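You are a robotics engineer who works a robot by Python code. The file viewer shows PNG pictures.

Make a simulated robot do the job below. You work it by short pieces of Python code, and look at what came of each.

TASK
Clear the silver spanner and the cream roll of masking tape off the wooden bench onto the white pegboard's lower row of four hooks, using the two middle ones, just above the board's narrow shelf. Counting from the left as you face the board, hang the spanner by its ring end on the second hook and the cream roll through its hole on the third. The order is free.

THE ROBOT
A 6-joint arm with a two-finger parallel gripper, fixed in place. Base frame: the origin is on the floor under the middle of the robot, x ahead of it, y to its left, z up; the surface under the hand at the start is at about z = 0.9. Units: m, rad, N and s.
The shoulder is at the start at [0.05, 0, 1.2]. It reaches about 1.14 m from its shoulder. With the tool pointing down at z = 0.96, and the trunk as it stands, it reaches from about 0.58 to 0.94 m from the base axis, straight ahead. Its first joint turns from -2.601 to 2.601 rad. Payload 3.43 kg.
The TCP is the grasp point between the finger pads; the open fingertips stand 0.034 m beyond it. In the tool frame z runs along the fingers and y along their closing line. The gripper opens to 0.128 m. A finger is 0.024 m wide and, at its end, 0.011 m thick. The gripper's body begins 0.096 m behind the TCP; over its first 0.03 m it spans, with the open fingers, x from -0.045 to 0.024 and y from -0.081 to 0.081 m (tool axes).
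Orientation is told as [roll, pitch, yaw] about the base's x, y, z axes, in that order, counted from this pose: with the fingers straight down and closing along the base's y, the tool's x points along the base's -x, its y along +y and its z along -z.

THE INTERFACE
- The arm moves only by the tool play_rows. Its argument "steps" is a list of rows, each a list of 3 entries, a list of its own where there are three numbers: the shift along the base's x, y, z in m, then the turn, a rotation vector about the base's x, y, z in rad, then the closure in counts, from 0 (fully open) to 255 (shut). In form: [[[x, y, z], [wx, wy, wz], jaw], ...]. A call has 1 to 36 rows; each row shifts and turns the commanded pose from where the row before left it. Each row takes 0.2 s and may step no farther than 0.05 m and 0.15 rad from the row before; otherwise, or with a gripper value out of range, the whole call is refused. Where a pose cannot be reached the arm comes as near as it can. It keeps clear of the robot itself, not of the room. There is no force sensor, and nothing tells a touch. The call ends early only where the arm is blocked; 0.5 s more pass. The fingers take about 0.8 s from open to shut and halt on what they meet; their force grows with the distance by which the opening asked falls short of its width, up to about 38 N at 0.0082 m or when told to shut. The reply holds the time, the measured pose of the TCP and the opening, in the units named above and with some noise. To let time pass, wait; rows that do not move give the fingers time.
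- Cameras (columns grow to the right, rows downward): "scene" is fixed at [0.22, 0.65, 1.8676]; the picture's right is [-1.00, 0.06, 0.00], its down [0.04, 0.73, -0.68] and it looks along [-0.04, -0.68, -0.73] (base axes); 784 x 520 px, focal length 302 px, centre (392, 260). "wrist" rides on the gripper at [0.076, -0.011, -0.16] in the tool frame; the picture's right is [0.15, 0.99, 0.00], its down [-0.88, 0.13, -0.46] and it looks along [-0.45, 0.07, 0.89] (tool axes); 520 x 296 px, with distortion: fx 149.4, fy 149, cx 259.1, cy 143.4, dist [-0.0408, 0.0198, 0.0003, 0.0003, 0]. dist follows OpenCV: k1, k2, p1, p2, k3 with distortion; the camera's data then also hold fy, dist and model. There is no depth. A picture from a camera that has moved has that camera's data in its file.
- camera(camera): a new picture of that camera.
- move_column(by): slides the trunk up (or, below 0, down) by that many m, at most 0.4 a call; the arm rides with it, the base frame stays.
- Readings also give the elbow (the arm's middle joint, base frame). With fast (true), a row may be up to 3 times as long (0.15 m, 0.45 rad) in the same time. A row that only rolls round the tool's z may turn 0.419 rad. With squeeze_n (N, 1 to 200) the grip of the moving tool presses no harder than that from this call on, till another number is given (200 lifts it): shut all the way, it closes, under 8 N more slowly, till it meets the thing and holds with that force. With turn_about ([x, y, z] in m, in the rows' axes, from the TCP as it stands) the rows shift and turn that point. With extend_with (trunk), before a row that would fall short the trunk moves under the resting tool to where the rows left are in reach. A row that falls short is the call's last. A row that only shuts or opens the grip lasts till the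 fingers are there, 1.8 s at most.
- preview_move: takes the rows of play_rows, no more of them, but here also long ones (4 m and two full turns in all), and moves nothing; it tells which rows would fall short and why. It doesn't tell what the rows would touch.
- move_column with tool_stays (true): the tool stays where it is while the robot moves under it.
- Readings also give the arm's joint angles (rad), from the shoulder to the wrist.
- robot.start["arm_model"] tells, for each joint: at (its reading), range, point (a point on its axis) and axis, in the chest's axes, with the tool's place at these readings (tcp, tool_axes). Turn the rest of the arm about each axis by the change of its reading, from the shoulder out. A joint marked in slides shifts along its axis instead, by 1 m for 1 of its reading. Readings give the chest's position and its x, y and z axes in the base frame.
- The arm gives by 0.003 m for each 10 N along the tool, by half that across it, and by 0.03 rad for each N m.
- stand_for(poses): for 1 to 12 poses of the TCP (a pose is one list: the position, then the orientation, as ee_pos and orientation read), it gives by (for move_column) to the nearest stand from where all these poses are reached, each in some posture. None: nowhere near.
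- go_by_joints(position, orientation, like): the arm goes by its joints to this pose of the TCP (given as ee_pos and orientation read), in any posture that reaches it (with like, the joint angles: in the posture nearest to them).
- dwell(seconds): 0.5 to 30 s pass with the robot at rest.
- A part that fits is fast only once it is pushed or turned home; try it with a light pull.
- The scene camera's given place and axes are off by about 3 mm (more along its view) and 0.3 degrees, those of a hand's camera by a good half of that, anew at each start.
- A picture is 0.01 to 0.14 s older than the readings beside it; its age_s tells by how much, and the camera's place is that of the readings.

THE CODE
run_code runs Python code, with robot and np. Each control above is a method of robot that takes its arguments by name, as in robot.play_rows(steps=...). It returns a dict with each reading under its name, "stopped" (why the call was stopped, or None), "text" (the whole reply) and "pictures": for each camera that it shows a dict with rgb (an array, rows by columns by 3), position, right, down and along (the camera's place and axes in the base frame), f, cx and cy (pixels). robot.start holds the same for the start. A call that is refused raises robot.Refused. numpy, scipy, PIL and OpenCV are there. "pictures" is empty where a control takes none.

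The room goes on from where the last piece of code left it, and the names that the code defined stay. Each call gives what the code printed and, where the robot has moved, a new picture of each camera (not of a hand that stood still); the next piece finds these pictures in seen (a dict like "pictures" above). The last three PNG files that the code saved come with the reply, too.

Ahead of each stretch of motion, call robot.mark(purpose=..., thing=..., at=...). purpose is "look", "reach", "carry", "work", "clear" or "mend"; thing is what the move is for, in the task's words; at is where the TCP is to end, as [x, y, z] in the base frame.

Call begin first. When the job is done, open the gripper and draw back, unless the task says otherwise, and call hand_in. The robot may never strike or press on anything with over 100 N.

Request:
begin()

```text
The code runs in /workdir/runs/start0.
t: 0.0
ee_pos: [0.7837, -0.2555, 1.1137]
orientation: [0.0, -0.001, -0.001]
opening: 0.1279
joint angles: [0.335, 1.775, 0.0, 0.272, 0.0, -1.775, -0.335]
elbow: [0.6876, -0.2259, 1.3421]
trunk travel left (down, up): [-0.675, 0.035]
chest position: [-0.0, 0.0002, 1.1992]
chest axes: [[1.0, 0.0, 0.0001], [0.0, 1.0, 0.0], [-0.0001, 0.0, 1.0]]
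at 0 s; pictures: scene, wrist
```

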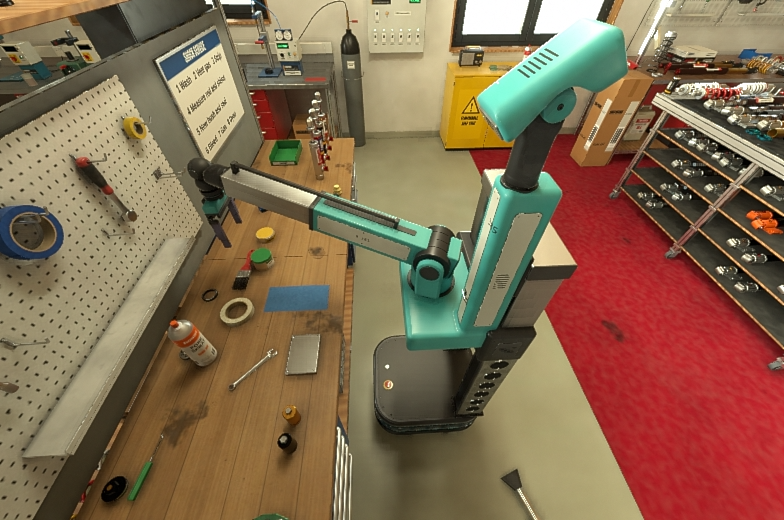

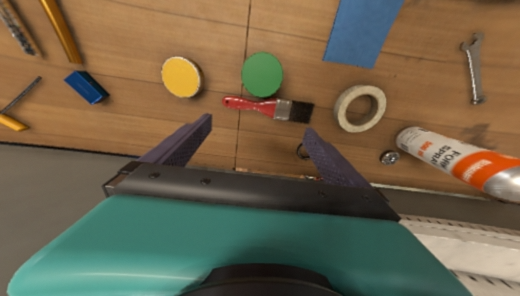

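```python
import json
from PIL import Image
s=robot.start
for k,v in s.items():
    if k!='pictures': print(k, v)
for c,p in s['pictures'].items():
    print(c,{k:v for k,v in p.items() if k!='rgb'})
im=Image.fromarray(s['pictures']['scene']['rgb'])
im.crop((0,60,260,360)).resize((1300,1500),Image.LANCZOS).save('a.png')
im.crop((140,220,380,440)).resize((1200,1100),Image.LANCZOS).save('b.png')
Image.fromarray(s['pictures']['wrist']['rgb']).resize((1560,888),Image.LANCZOS).save('c.png')
```

```text
stopped None
text t: 0.0
ee_pos: [0.7837, -0.2555, 1.1137]
orientation: [0.0, -0.001, -0.001]
opening: 0.1279
joint angles: [0.335, 1.775, 0.0, 0.272, 0.0, -1.775, -0.335]
elbow: [0.6876, -0.2259, 1.3421]
trunk travel left (down, up): [-0.675, 0.035]
chest position: [-0.0, 0.0002, 1.1992]
chest axes: [[1.0, 0.0, 0.0001], [0.0, 1.0, 0.0], [-0.0001, 0.0, 1.0]]
t 0.0
ee_pos [0.7837, -0.2555, 1.1137]
orientation [0.0, -0.001, -0.001]
opening 0.1279
joint angles [0.335, 1.775, 0.0, 0.272, 0.0, -1.775, -0.335]
elbow [0.6876, -0.2259, 1.3421]
trunk travel left (down, up) [-0.675, 0.035]
chest position [-0.0, 0.0002, 1.1992]
chest axes [[1.0, 0.0, 0.0001], [0.0, 1.0, 0.0], [-0.0001, 0.0, 1.0]]
arm_model {'at': [0.33598, 1.77448, 0.0, 0.27262, 0.0, -1.77448, -0.3358], 'range': [[-2.56563, 2.56563], [0.66323, 2.40855], [0.0, 0.0], [0.0, 0.38397], [-2.86234, 2.86234], [-2.00713, 2.00713], [-3.00197, 3.00197]], 'point': [[0.0501, 0.0, -0.1298], [0.0501, 0.0, 0.0002], [0.4199, -0.1291, 0.081], [0.6904, -0.2236, 0.1401], [0.6904, -0.2236, 0.1401], [0.7829, -0.2558, 0.1604], [0.7829, -0.2558, 0.0954]], 'axis': [[-0.0001, 0.0, -1.0], [-0.3296, -0.9441, 0.0], [0.0, 0.0, 0.0], [0.9246, -0.3228, 0.2021], [0.9246, -0.3228, 0.2021], [-0.3296, -0.9441, 0.0001], [-0.0001, 0.0, -1.0]], 'slides': [False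, False, False, True, False, False, False], 'tcp': [0.7829, -0.2558, -0.0856], 'tool_axes': [[-1.0, 0.0, 0.0001], [0.0, 1.0, 0.0], [-0.0001, 0.0, -1.0]]}
scene {'position': array([0.22  , 0.65  , 1.8676]), 'right': array([-0.9982,  0.0604,  0.    ]), 'down': array([ 0.044 ,  0.7273, -0.6849]), 'along': array([-0.0414, -0.6836, -0.7286]), 'f': 301.9, 'cx': 392.0, 'cy': 260.0, 'age_s': 0.136}
wrist {'position': array([ 0.7063, -0.2682,  1.2739]), 'right': array([-1.462e-01,  9.892e-01, -9.000e-04]), 'down': array([0.881 , 0.1306, 0.4547]), 'along': array([ 0.45  ,  0.0656, -0.8907]), 'f': 149.4, 'cx': 259.1, 'cy': 143.4, 'fy': 149.0, 'dist': array([-0.0408,  0.0198,  0.0003,  0.0003,  0.    ]), 'model': 'radial', 'age_s': 0.127}
at 0 s; pictures: a.png, b.png, c.png
```

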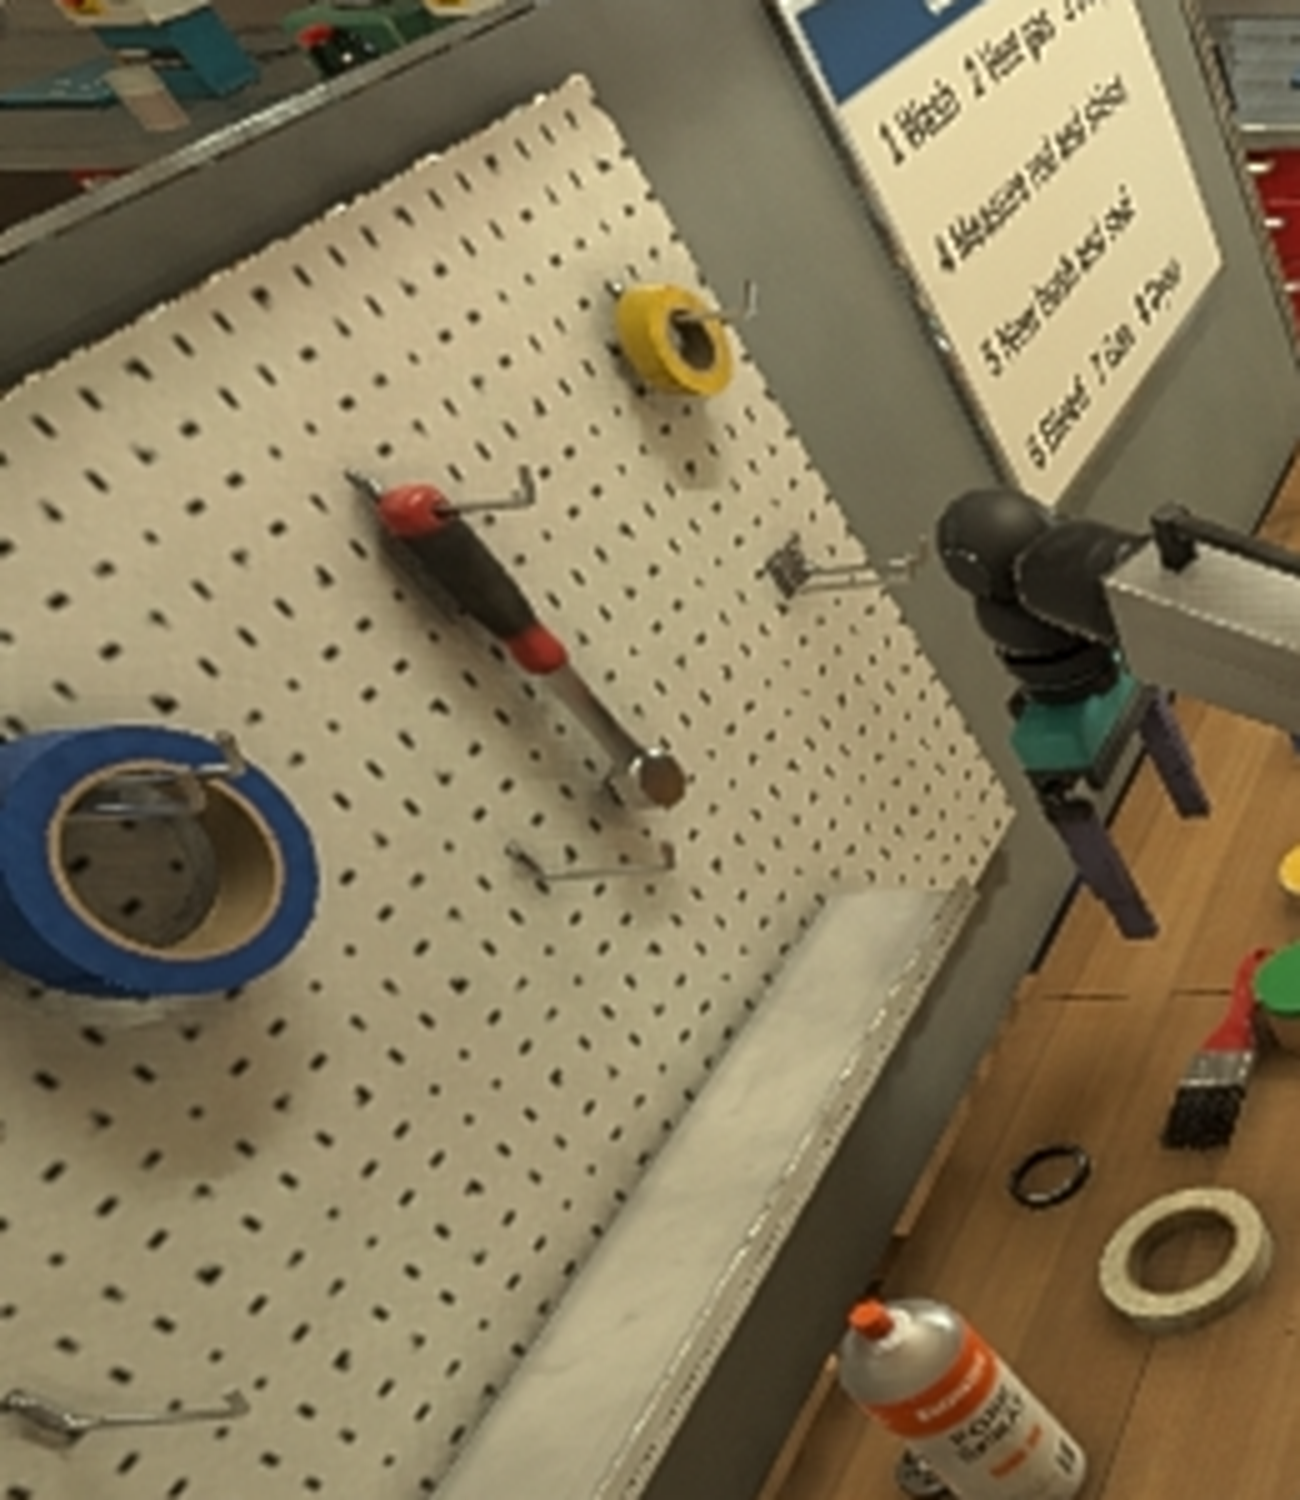

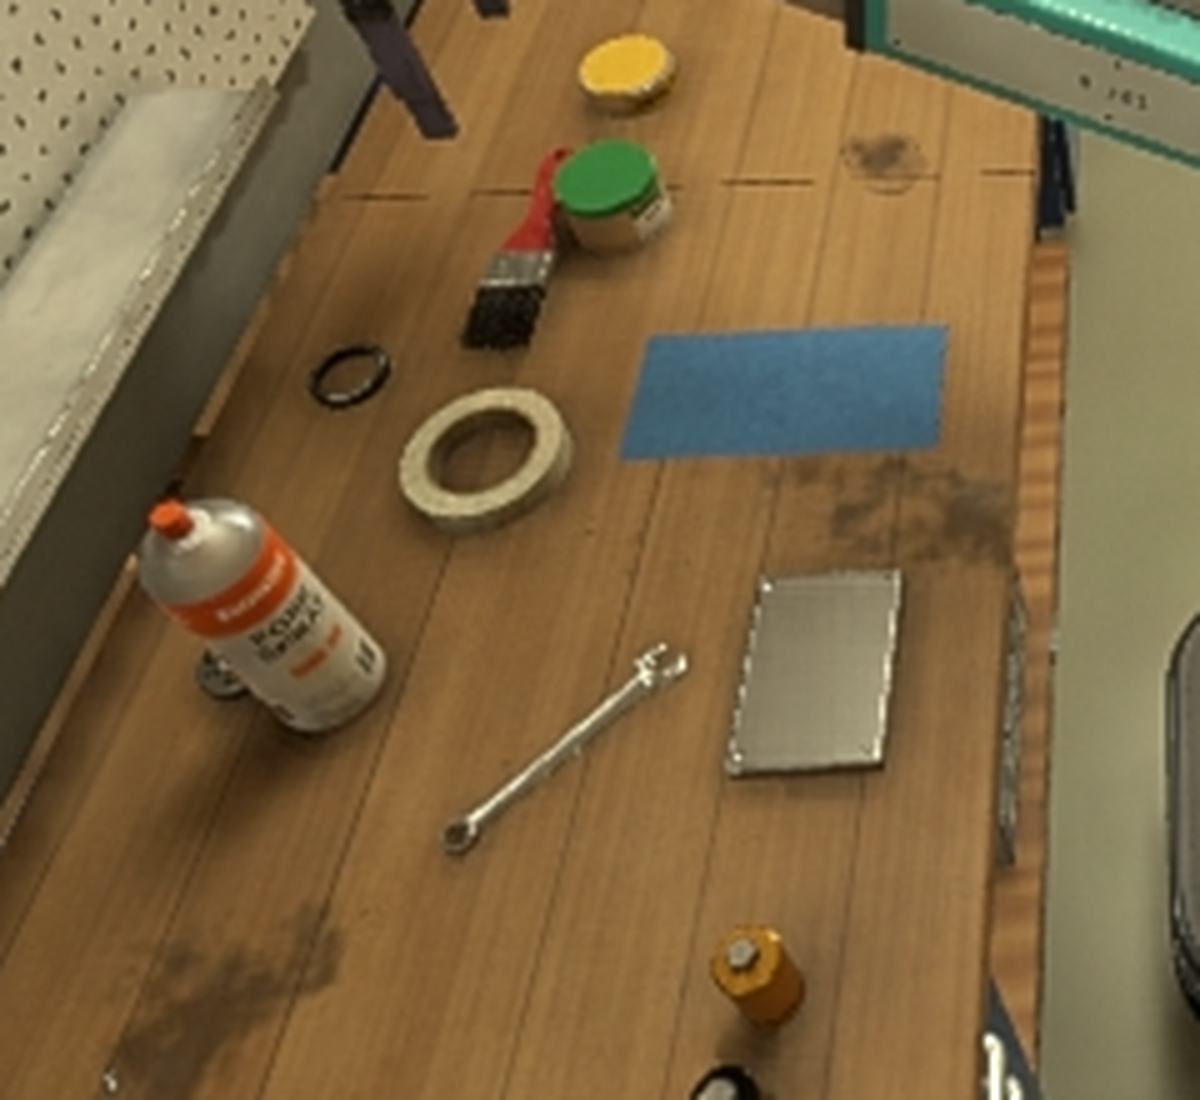

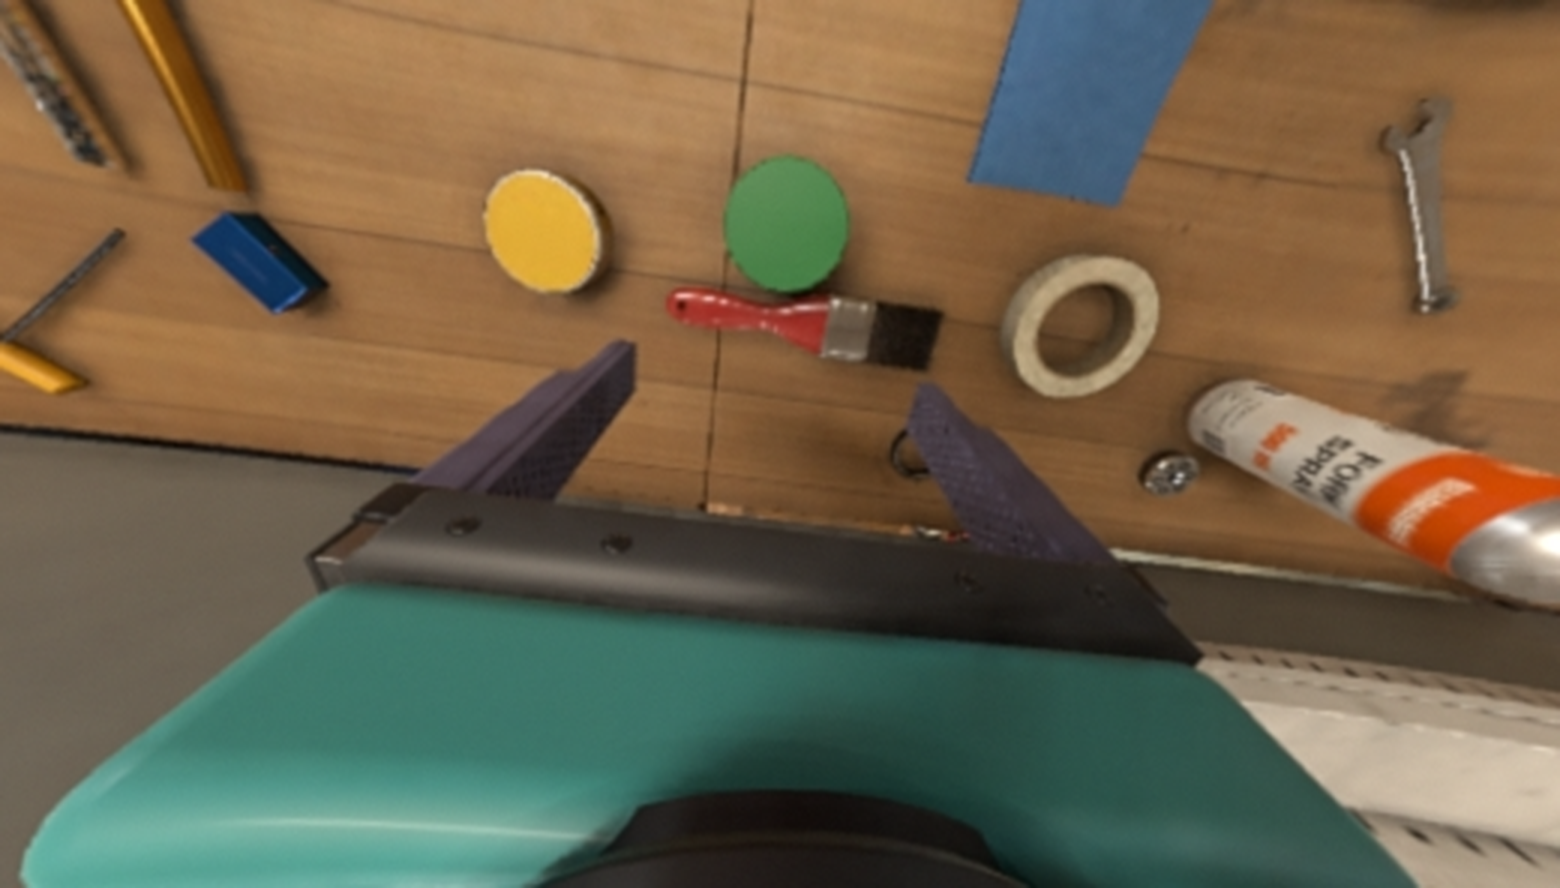

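```python
import cv2
from scipy.spatial.transform import Rotation as Rot
def grab(cam,n=6):
    ps=[robot.camera(camera=cam)['pictures'][cam] for i in range(n)]
    p=dict(ps[0]); p['rgb']=np.mean([q['rgb'].astype(float) for q in ps],0).clip(0,255).astype(np.uint8)
    for k in ['position','right','down','along']:
        p[k]=np.mean([q[k] for q in ps],0)
    return p
def KD(p):
    K=np.array([[p['f'],0,p['cx']],[0,p.get('fy',p['f']),p['cy']],[0,0,1.]])
    D=np.array(p.get('dist',np.zeros(5)),float)
    return K,D
def RM(p):
    R=np.stack([p['right'],p['down'],p['along']],1)
    u,_,vt=np.linalg.svd(R); return u@vt
def ray(p,u,v):
    K,D=KD(p)
    x=cv2.undistortPointsIter(np.array([[[u,v]]],float),K,D,None,None,(3,50,1e-9))[0,0]
    d=RM(p)@np.array([x[0],x[1],1]); return np.array(p['position']),d/np.linalg.norm(d)
def hit(p,u,v,val,ax=2):
    o,d=ray(p,u,v); return o+d*(val-o[ax])/d[ax]
def proj(p,P):
    K,D=KD(p); P=np.atleast_2d(P).astype(float)
    c=(P-p['position'])@RM(p)
    return cv2.projectPoints(c,np.zeros(3),np.zeros(3),K,D)[0][:,0]
def tri(rays):
    A=np.zeros((3,3));b=np.zeros(3)
    for o,d in rays:
        M=np.eye(3)-np.outer(d,d);A+=M;b+=M@o
    X=np.linalg.solve(A,b)
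    return X,[round(float(np.linalg.norm(np.cross(X-o,d))),4) for o,d in rays]
from PIL import ImageDraw
def crop(p,box,sc,fn,pts=None,step=10,gain=1):
    im=Image.fromarray((p['rgb'].astype(float)*gain).clip(0,255).astype(np.uint8)).crop(box).resize(((box[2]-box[0])*sc,(box[3]-box[1])*sc),Image.BICUBIC)
    d=ImageDraw.Draw(im)
    for u in range((box[0]//step+1)*step,box[2],step):
        x=(u-box[0]+.5)*sc; d.line([x,0,x,8],fill=(255,255,0)); d.text((x+2,8),str(u),fill=(255,255,0))
    for v in range((box[1]//step+1)*step,box[3],step):
        y=(v-box[1]+.5)*sc; d.line([0,y,8,y],fill=(255,255,0)); d.text((10,y-5),str(v),fill=(255,255,0))
    if pts is not None:
        for u,v in pts:
            x=(u-box[0]+.5)*sc;y=(v-box[1]+.5)*sc
            d.ellipse([x-2,y-2,x+2,y+2],fill=(255,0,255))
    im.save(fn)
S0=grab('scene',10);W0=grab('wrist',10)
crop(S0,(0,290,130,480),8,'a.png')
crop(S0,(80,140,220,270),9,'b.png')
crop(S0,(200,280,300,400),10,'c.png')
np.set_printoptions(precision=4,suppress=True)
```

```text
at 0 s; pictures: a.png, b.png, c.png
```

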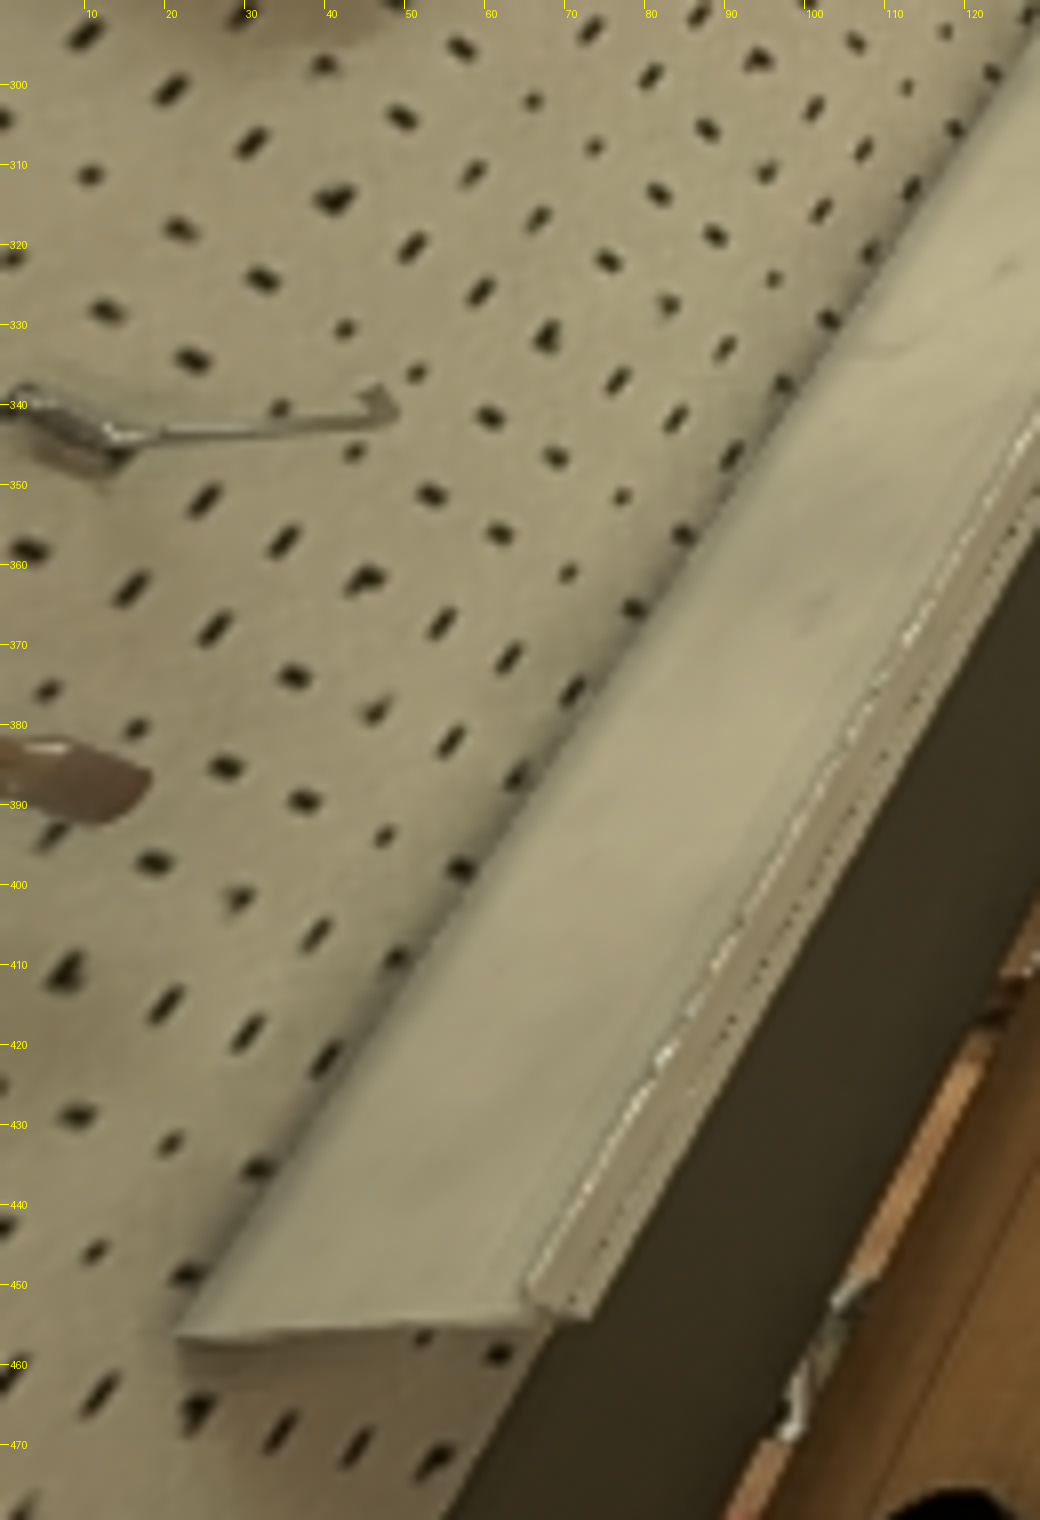

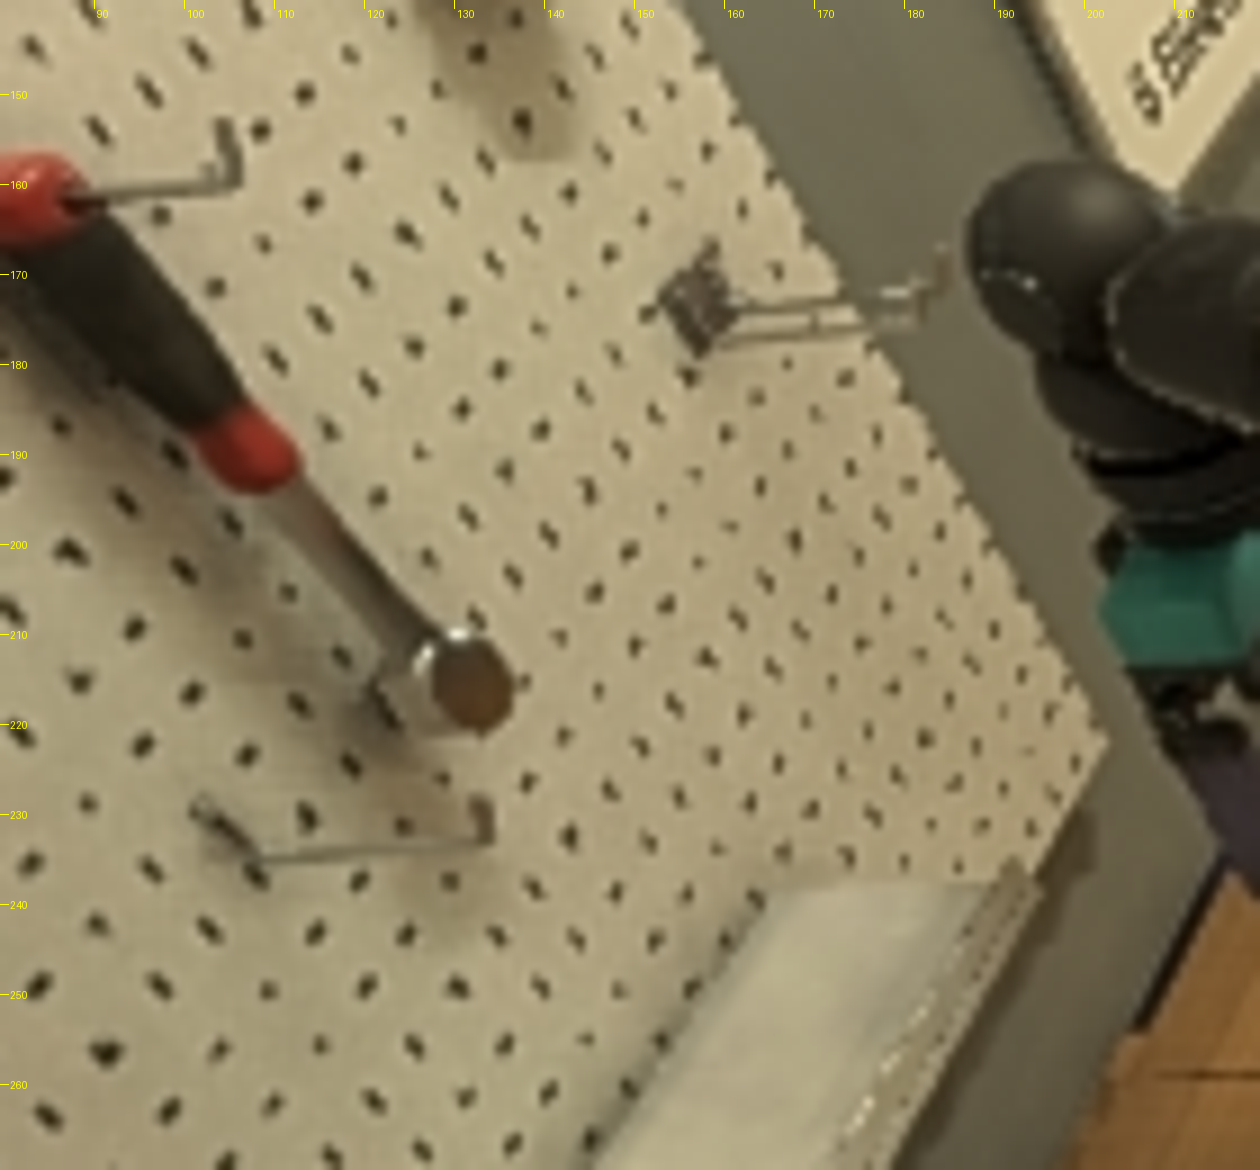

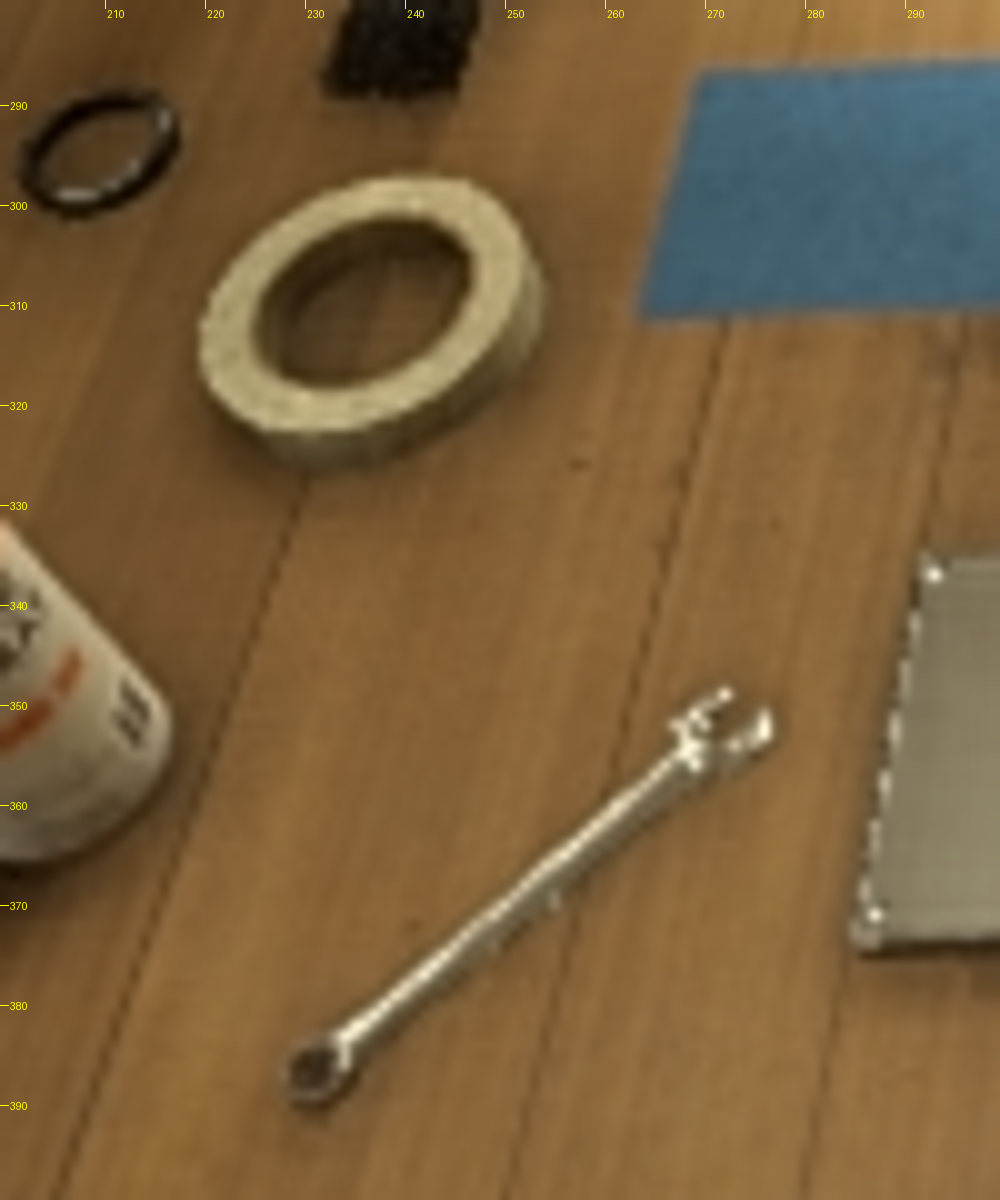

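```python
crop(W0,(300,0,520,200),7,'a.png')
crop(W0,(380,160,520,296),9,'b.png')
for a,b in [((263.2,311.5),(373.0,68)),((269.3,286.7),(323.2,60.3)),((230.9,386.3),(478,100.5)),((236,310),(361.5,108.5))]:
    print(tri([ray(S0,*a),ray(W0,*b)]))
```

```text
(array([ 0.6669, -0.0166,  0.9045]), [0.0004, 0.0004])
(array([ 0.6692, -0.1336,  0.9067]), [0.001, 0.001])
(array([0.7016, 0.2601, 0.9063]), [0.0009, 0.0009])
(array([ 0.7565, -0.015 ,  0.9256]), [0.0021, 0.0021])
at 0 s; pictures: a.png, b.png
```

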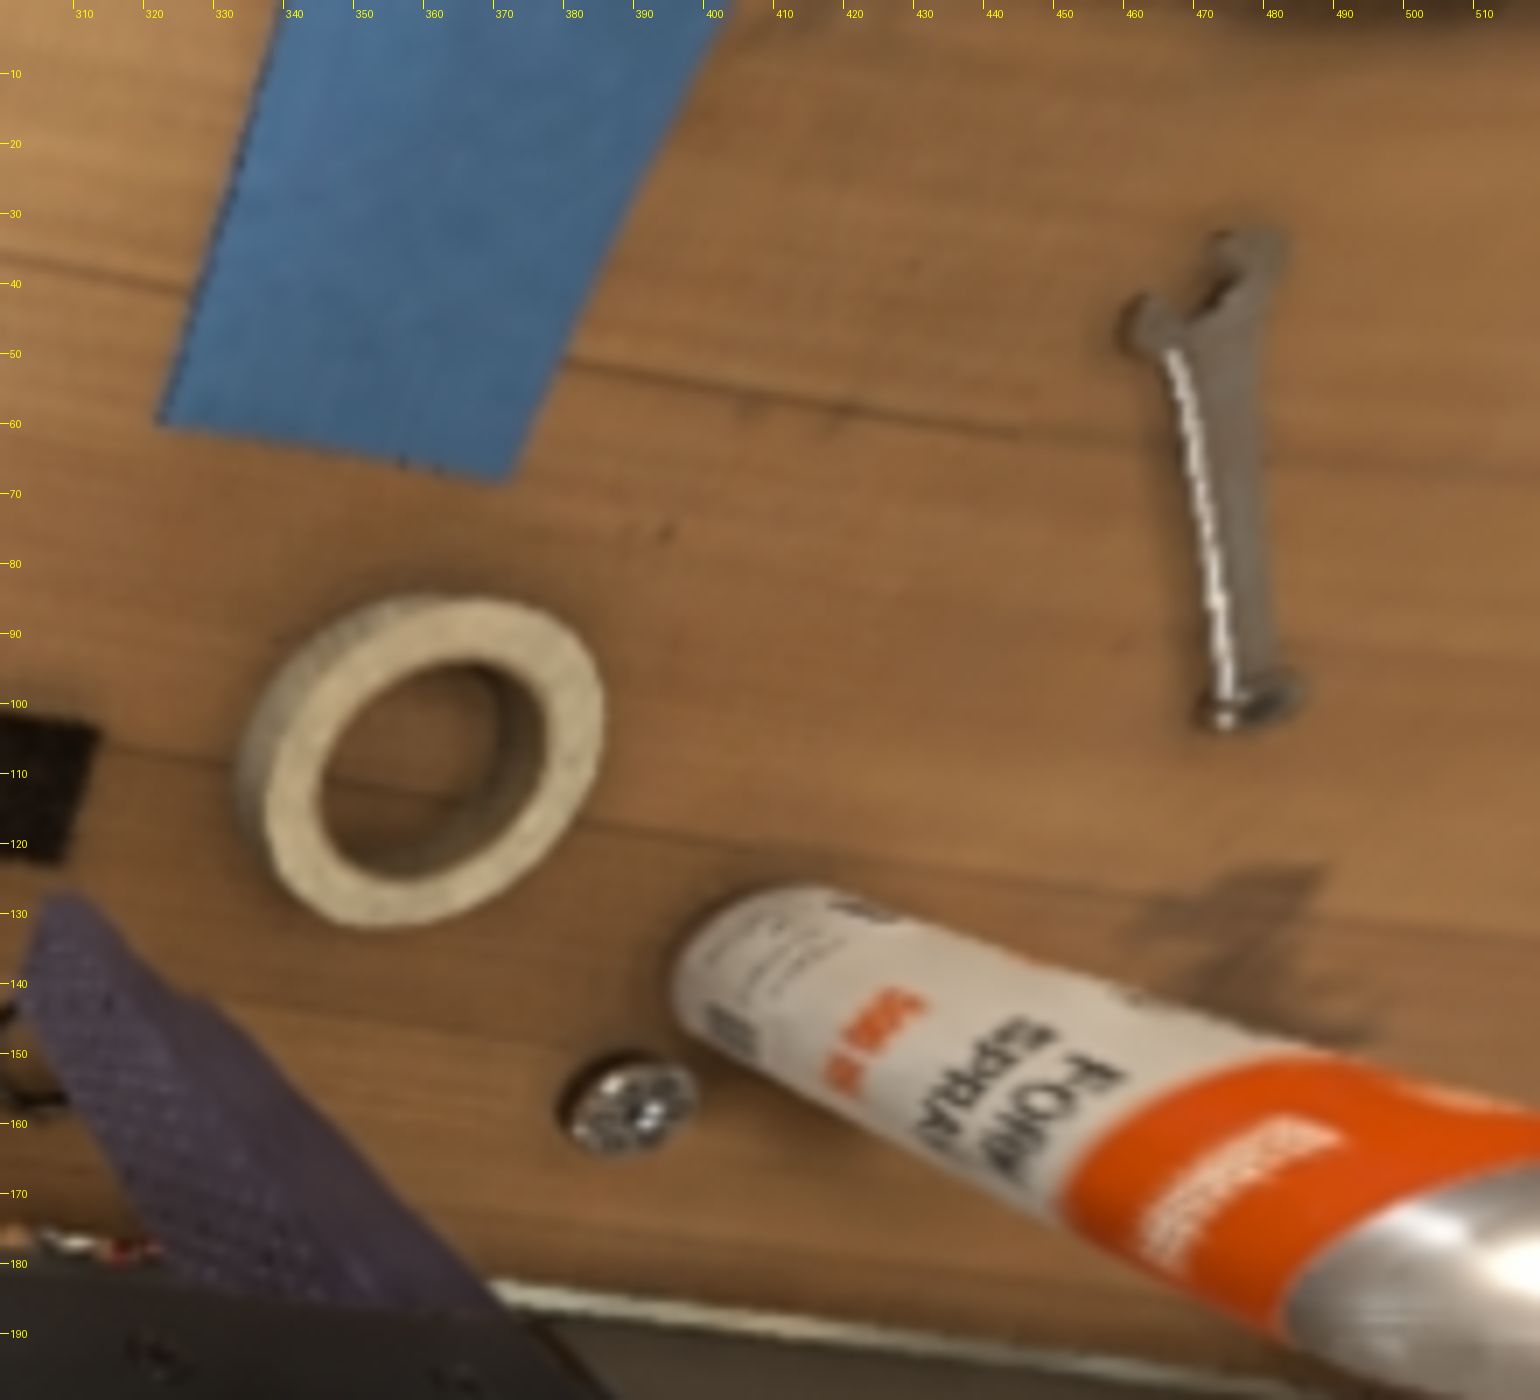

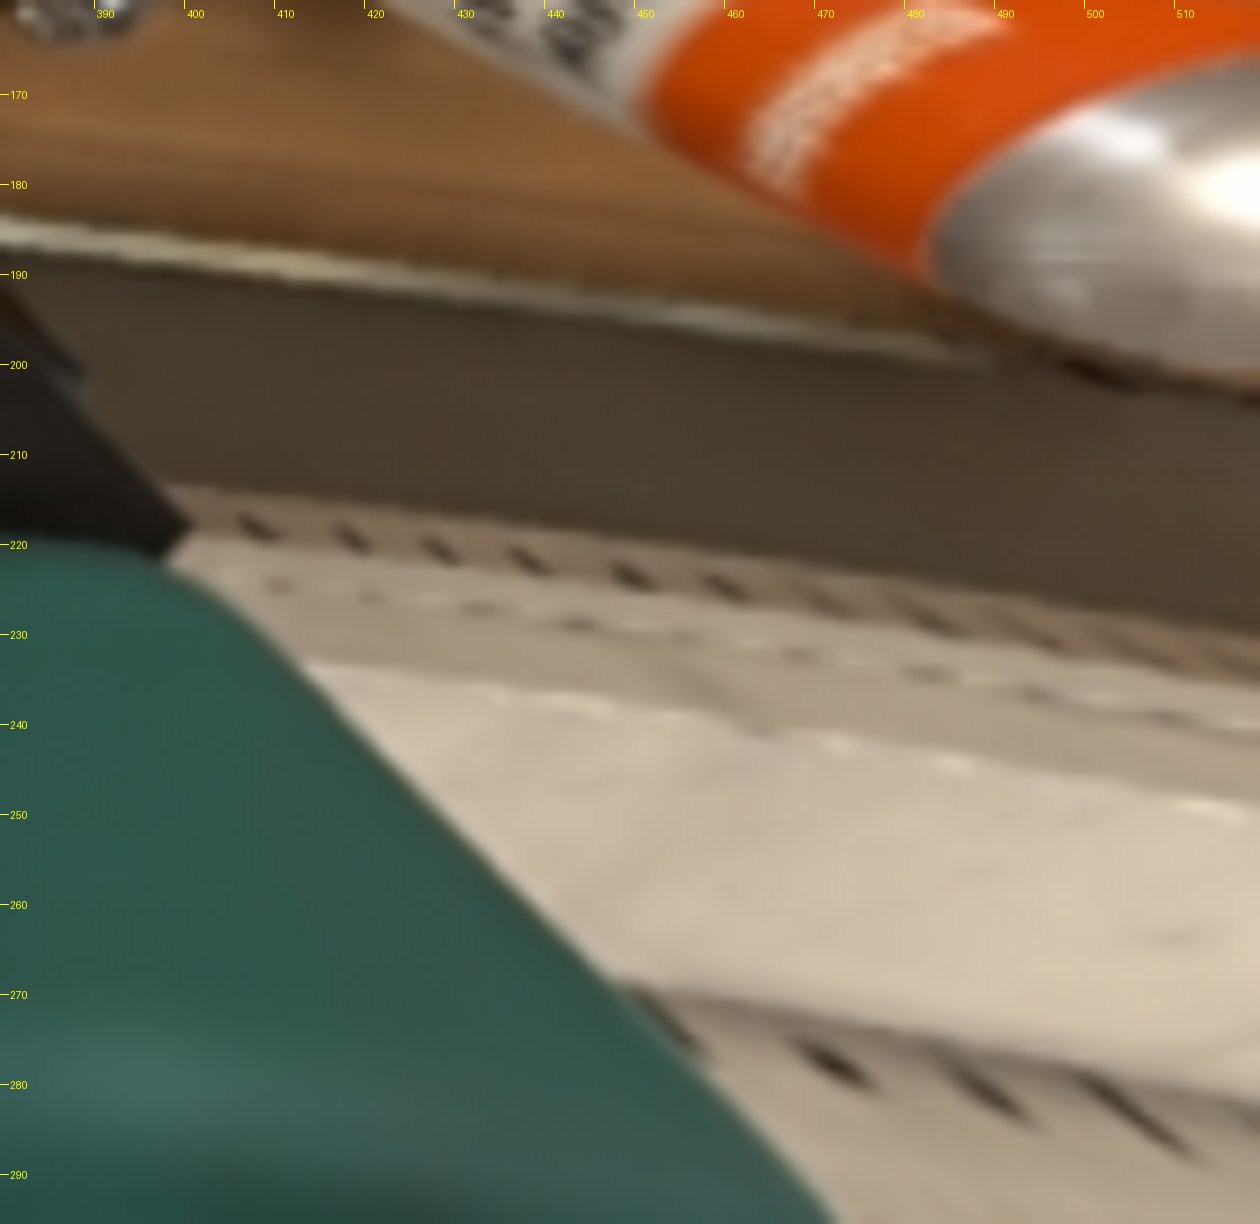

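```python
def plane(p,a,b):
    o,d1=ray(p,*a);_,d2=ray(p,*b);n=np.cross(d1,d2);return o,n/np.linalg.norm(n)
def rp(r,pl):
    o,d=r;q,n=pl;return o+d*((q-o)@n)/(d@n)
for nm,w,sc in [('bottom',((400,213.3),(519,230)),((202,222),(55,479))),('junction',((450,269.5),(519,283)),((165,237),(22,456))),('lip',((414,233.5),(519,250)),((191,235),(65,451)))]:
    pl=plane(W0,*w)
    print(nm,[rp(ray(S0,*q),pl) for q in sc])
# hole lattice rectified
def rect(p,X,y0,y1,z0,z1,res=0.001):
    ys=np.arange(y1,y0,-res);zs=np.arange(z1,z0,-res)
    Y,Z=np.meshgrid(ys,zs);P=np.stack([np.full(Y.size,X),Y.ravel(),Z.ravel()],1)
    uv=proj(p,P).astype(np.float32)
    return cv2.remap(p['rgb'],uv[:,0].reshape(Y.shape),uv[:,1].reshape(Y.shape),cv2.INTER_CUBIC)
Image.fromarray(rect(S0,1.0,-0.5,0.6,0.9,1.8)).save('a.png')
```

```text
bottom [array([ 0.9991, -0.44  ,  1.0065]), array([1.0044, 0.4913, 0.9975])]
junction [array([ 0.9896, -0.2054,  1.13  ]), array([0.9751, 0.4719, 1.1358])]
lip [array([ 0.8937, -0.2026,  1.137 ]), array([0.888 , 0.4692, 1.1405])]
at 0 s; pictures: a.png
```

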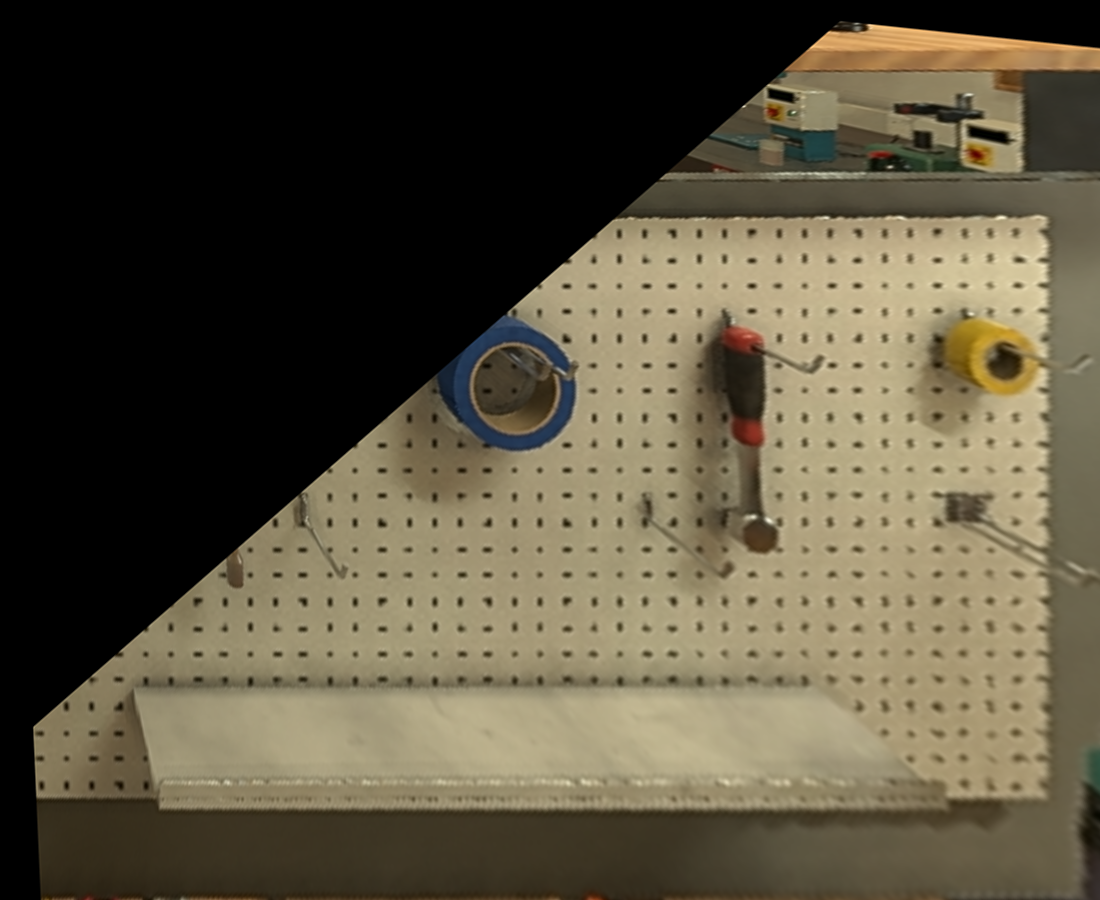

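```python
def top(p,Z,x0,x1,y0,y1,res=0.0005):
    xs=np.arange(x1,x0,-res);ys=np.arange(y1,y0,-res)
    Y,X=np.meshgrid(ys,xs);P=np.stack([X.ravel(),Y.ravel(),np.full(Y.size,Z)],1)
    uv=proj(p,P).astype(np.float32)
    im=Image.fromarray(cv2.remap(p['rgb'],uv[:,0].reshape(Y.shape),uv[:,1].reshape(Y.shape),cv2.INTER_CUBIC))
    d=ImageDraw.Draw(im)
    for y in np.arange(np.ceil(y0*50)/50,y1,0.02):
        u=(y1-y)/res; d.line([u,0,u,8],fill=(255,255,0)); d.text((u+2,8),'%.2f'%y,fill=(255,255,0))
    for x in np.arange(np.ceil(x0*50)/50,x1,0.02):
        v=(x1-x)/res; d.line([0,v,8,v],fill=(255,255,0)); d.text((10,v-5),'%.2f'%x,fill=(255,255,0))
    return np.array(im)
Image.fromarray(np.hstack([top(p,0.923,0.67,0.84,-0.1,0.07,0.00025) for p in (S0,W0)])).save('a.png')
Image.fromarray(np.hstack([top(p,0.907,0.55,0.74,0.11,0.30,0.00025) for p in (S0,W0)])).save('b.png')
R=rect(S0,1.0,-0.5,0.6,0.9,1.8).astype(float).mean(2)
reg=R[560:670,380:1000]; reg=reg-cv2.GaussianBlur(reg,(0,0),8)
pr=reg.mean(0); per=np.arange(24,29,0.01)
print('pitch y',per[np.argmax([abs((pr*np.exp(2j*np.pi*np.arange(len(pr))/q)).sum()) for q in per])])
reg=R[225:675,790:930]; reg=reg-cv2.GaussianBlur(reg,(0,0),8);pr=reg.mean(1)
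print('pitch z',per[np.argmax([abs((pr*np.exp(2j*np.pi*np.arange(len(pr))/q)).sum()) for q in per])])
for nm,b,pts in [('h2',(4,340),[(14,344.3),(48.5,341.5),(46,338.3)]),('h3',(102.5,229.5),[(108.5,235),(133.7,232.7),(132.7,228.3)])]:
    B=hit(S0,*b,0.967,0); print(nm,B,[hit(S0,*q,B[1],1) for q in pts])
print(tri([ray(S0,174,324),ray(W0,560,190)]), hit(S0,203,356,0.903))
```

```text
pitch y 26.43000000000038
pitch z 26.280000000000356
h2 [0.967  0.3111 1.3251] [array([0.9638, 0.3111, 1.307 ]), array([0.8943, 0.3111, 1.3108]), array([0.8891, 0.3111, 1.3232])]
h3 [ 0.967  -0.0181  1.3271] [array([ 0.9646, -0.0181,  1.3069]), array([ 0.8944, -0.0181,  1.3116]), array([ 0.8876, -0.0181,  1.3272])]
(array([0.8076, 0.1556, 1.11  ]), [0.0075, 0.0075]) [0.829  0.1504 0.903 ]
at 0 s; pictures: a.png, b.png
```

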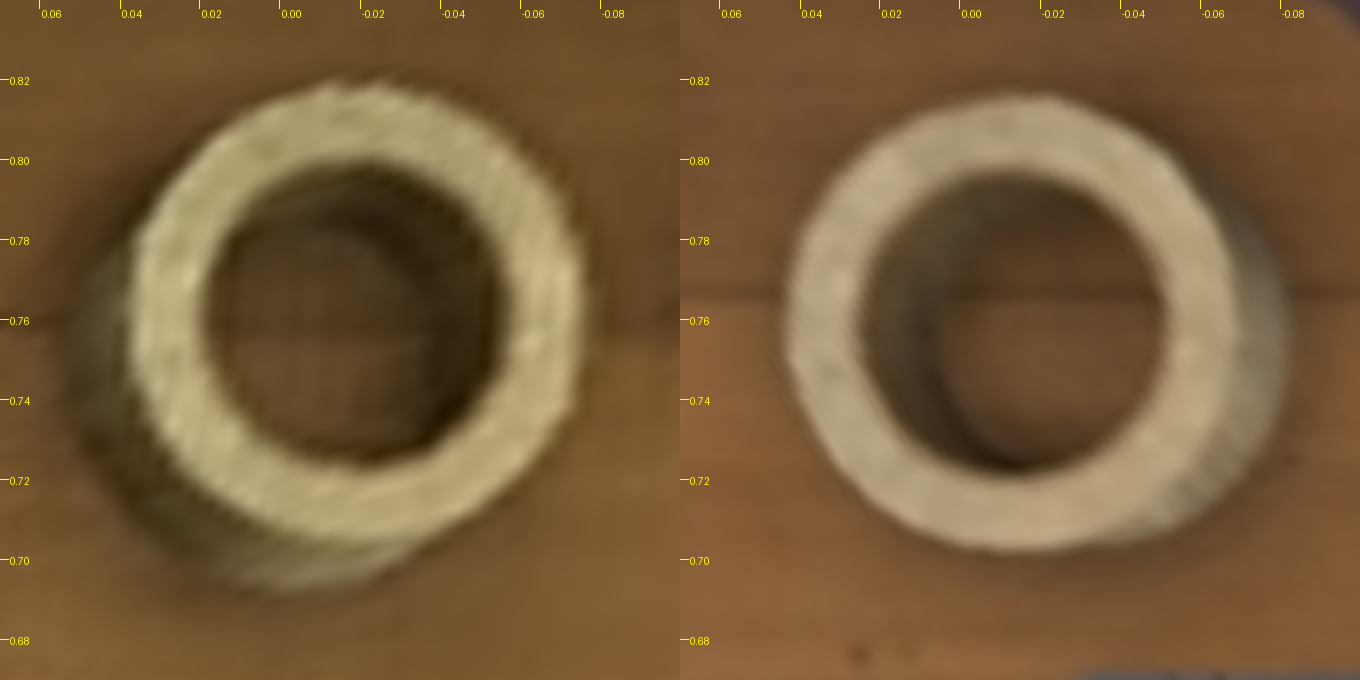

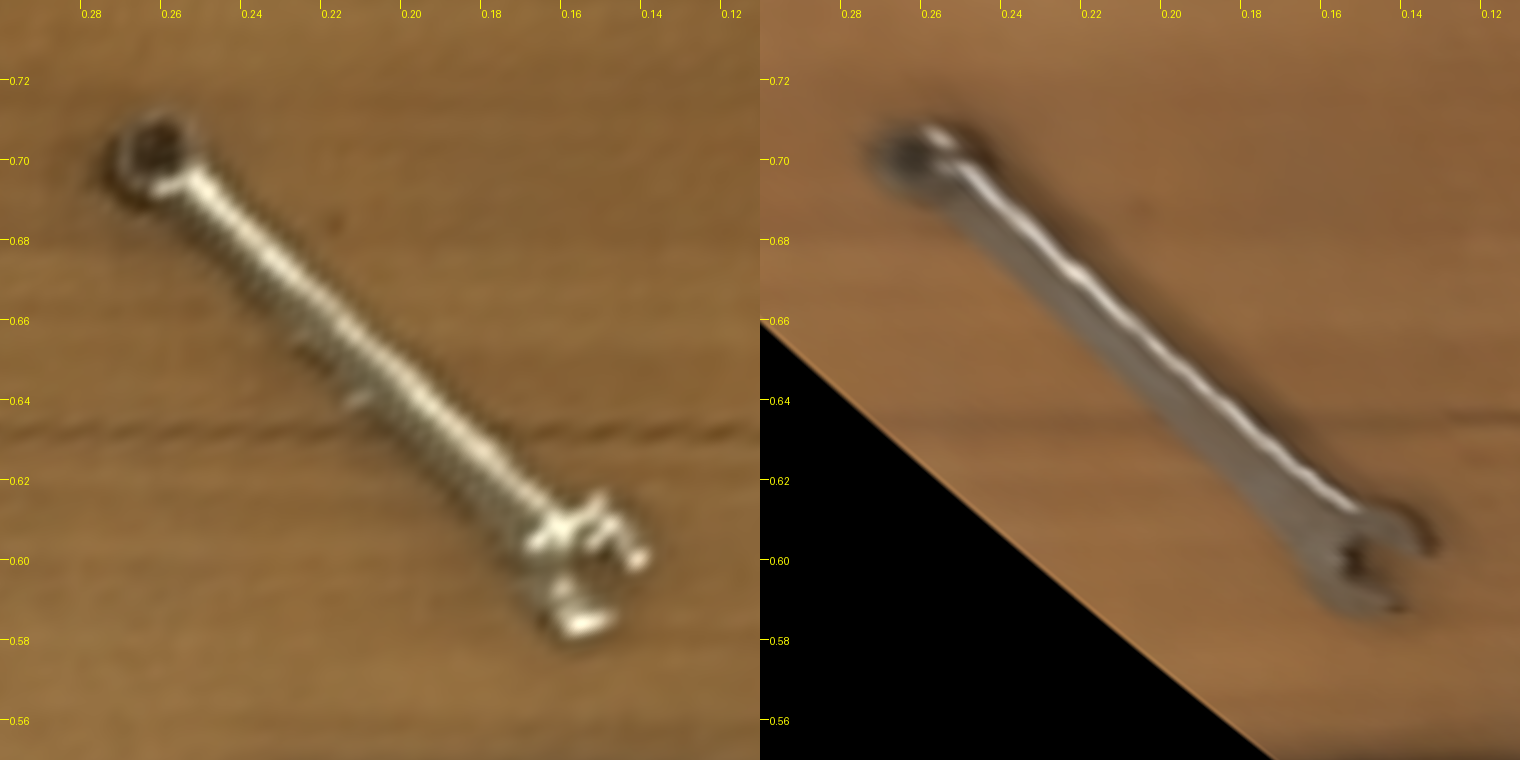

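```python
from scipy.interpolate import PchipInterpolator, CubicSpline
from scipy.spatial.transform import RotationSpline, Slerp
R0=np.diag([-1.,1,-1])
def o2R(o): return Rot.from_euler('xyz',o).as_matrix()@R0
def R2o(R): return Rot.from_matrix(R@R0).as_euler('xyz')
cur={'p':np.array(s['ee_pos']),'R':o2R([0,0,0]),'j':0}
last=s
def mkrows(wps,vs=0.04,vr=0.12,nmin=2,jaw=None,start=None):
    # wps: list of (pos,R[,jaw]); smooth path with eased ends
    st=start or cur
    P=[st['p']]+[np.array(w[0],float) for w in wps];Rs=[st['R']]+[w[1] for w in wps]
    J=[st['j']]
    for w in wps: J.append(w[2] if len(w)>2 else J[-1])
    t=[0]
    for i in range(len(wps)):
        a=Rot.from_matrix(Rs[i+1]@Rs[i].T).magnitude()
        t.append(t[-1]+max(np.linalg.norm(P[i+1]-P[i])/vs,a/vr,0.05))
    t=np.array(t);T=t[-1]
    fp=PchipInterpolator(t,np.array(P));fr=Slerp(t,Rot.from_matrix(Rs))
    n=max(nmin,int(np.ceil(T+1.5)))
    while True:
        w=np.minimum(1,np.minimum(np.arange(n)+1,n-np.arange(n))/2.5); tt=np.r_[0,np.cumsum(w)/w.sum()*T].clip(0,T)
        p=fp(tt);r=fr(tt);j=np.interp(tt,t,J)
        dp=np.diff(p,axis=0);dr=(r[1:]*r[:-1].inv()).as_rotvec()
        if np.linalg.norm(dp,axis=1).max()<min(0.0495,vs*1.25) and np.linalg.norm(dr,axis=1).max()<min(0.149,vr*1.25): break
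        n+=1
    rows=[[dp[i].tolist(),dr[i].tolist(),int(round(j[i+1]))] for i in range(n)]
    return rows,{'p':P[-1],'R':Rs[-1],'j':int(J[-1])}
def show(r):
    print({k:r.get(k) for k in ['t','stopped','ee_pos','orientation','opening','joint angles','chest position']})
def play(rows,end,**kw):
    global last,cur
    r=robot.play_rows(steps=rows,**kw); last=r; cur=end; show(r)
    if r['stopped']: print(r['text'])
    print('err',np.array(r['ee_pos'])-end['p'],Rot.from_matrix(o2R(r['orientation'])@end['R'].T).as_rotvec())
    return r
def go(wps,vs=0.04,vr=0.12,nmin=2,**kw):
    rows,end=mkrows(wps,vs,vr,nmin); print(len(rows),'rows'); return play(rows,end,**kw)
def pv(wps,vs=0.04,vr=0.12,nmin=2):
    rows,end=mkrows(wps,vs,vr,nmin); print(len(rows),'rows'); print(robot.preview_move(steps=rows)['text'])
Rd=o2R([0,0,0])
print('brush',hit(S0,240,289.5,0.903))
wp=[([0.768,-0.10,1.06],Rd),([0.759,-0.016,0.995],Rd)]
pv(wp)
robot.mark(purpose='reach',thing='cream roll of masking tape',at=[0.759,-0.016,0.941])
go(wp)
W1=grab('wrist',5)
Image.fromarray(top(W1,0.927,0.67,0.84,-0.1,0.07,0.00025)).save('a.png')
```

```text
brush [ 0.7844 -0.1296  0.903 ]
9 rows
every row is in reach
9 rows
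{'t': 2.4, 'stopped': None, 'ee_pos': [0.7568, -0.0158, 0.9954], 'orientation': [-0.002, -0.001, -0.001], 'opening': 0.1279, 'joint angles': [0.023, 1.628, 0.0, 0.188, -0.002, -1.628, -0.023], 'chest position': [-0.0, 0.0001, 1.1993]}
err [-0.0022  0.0002  0.0004] [-0.002 -0.001 -0.001]
at 2 s; pictures: scene, wrist, a.png
```

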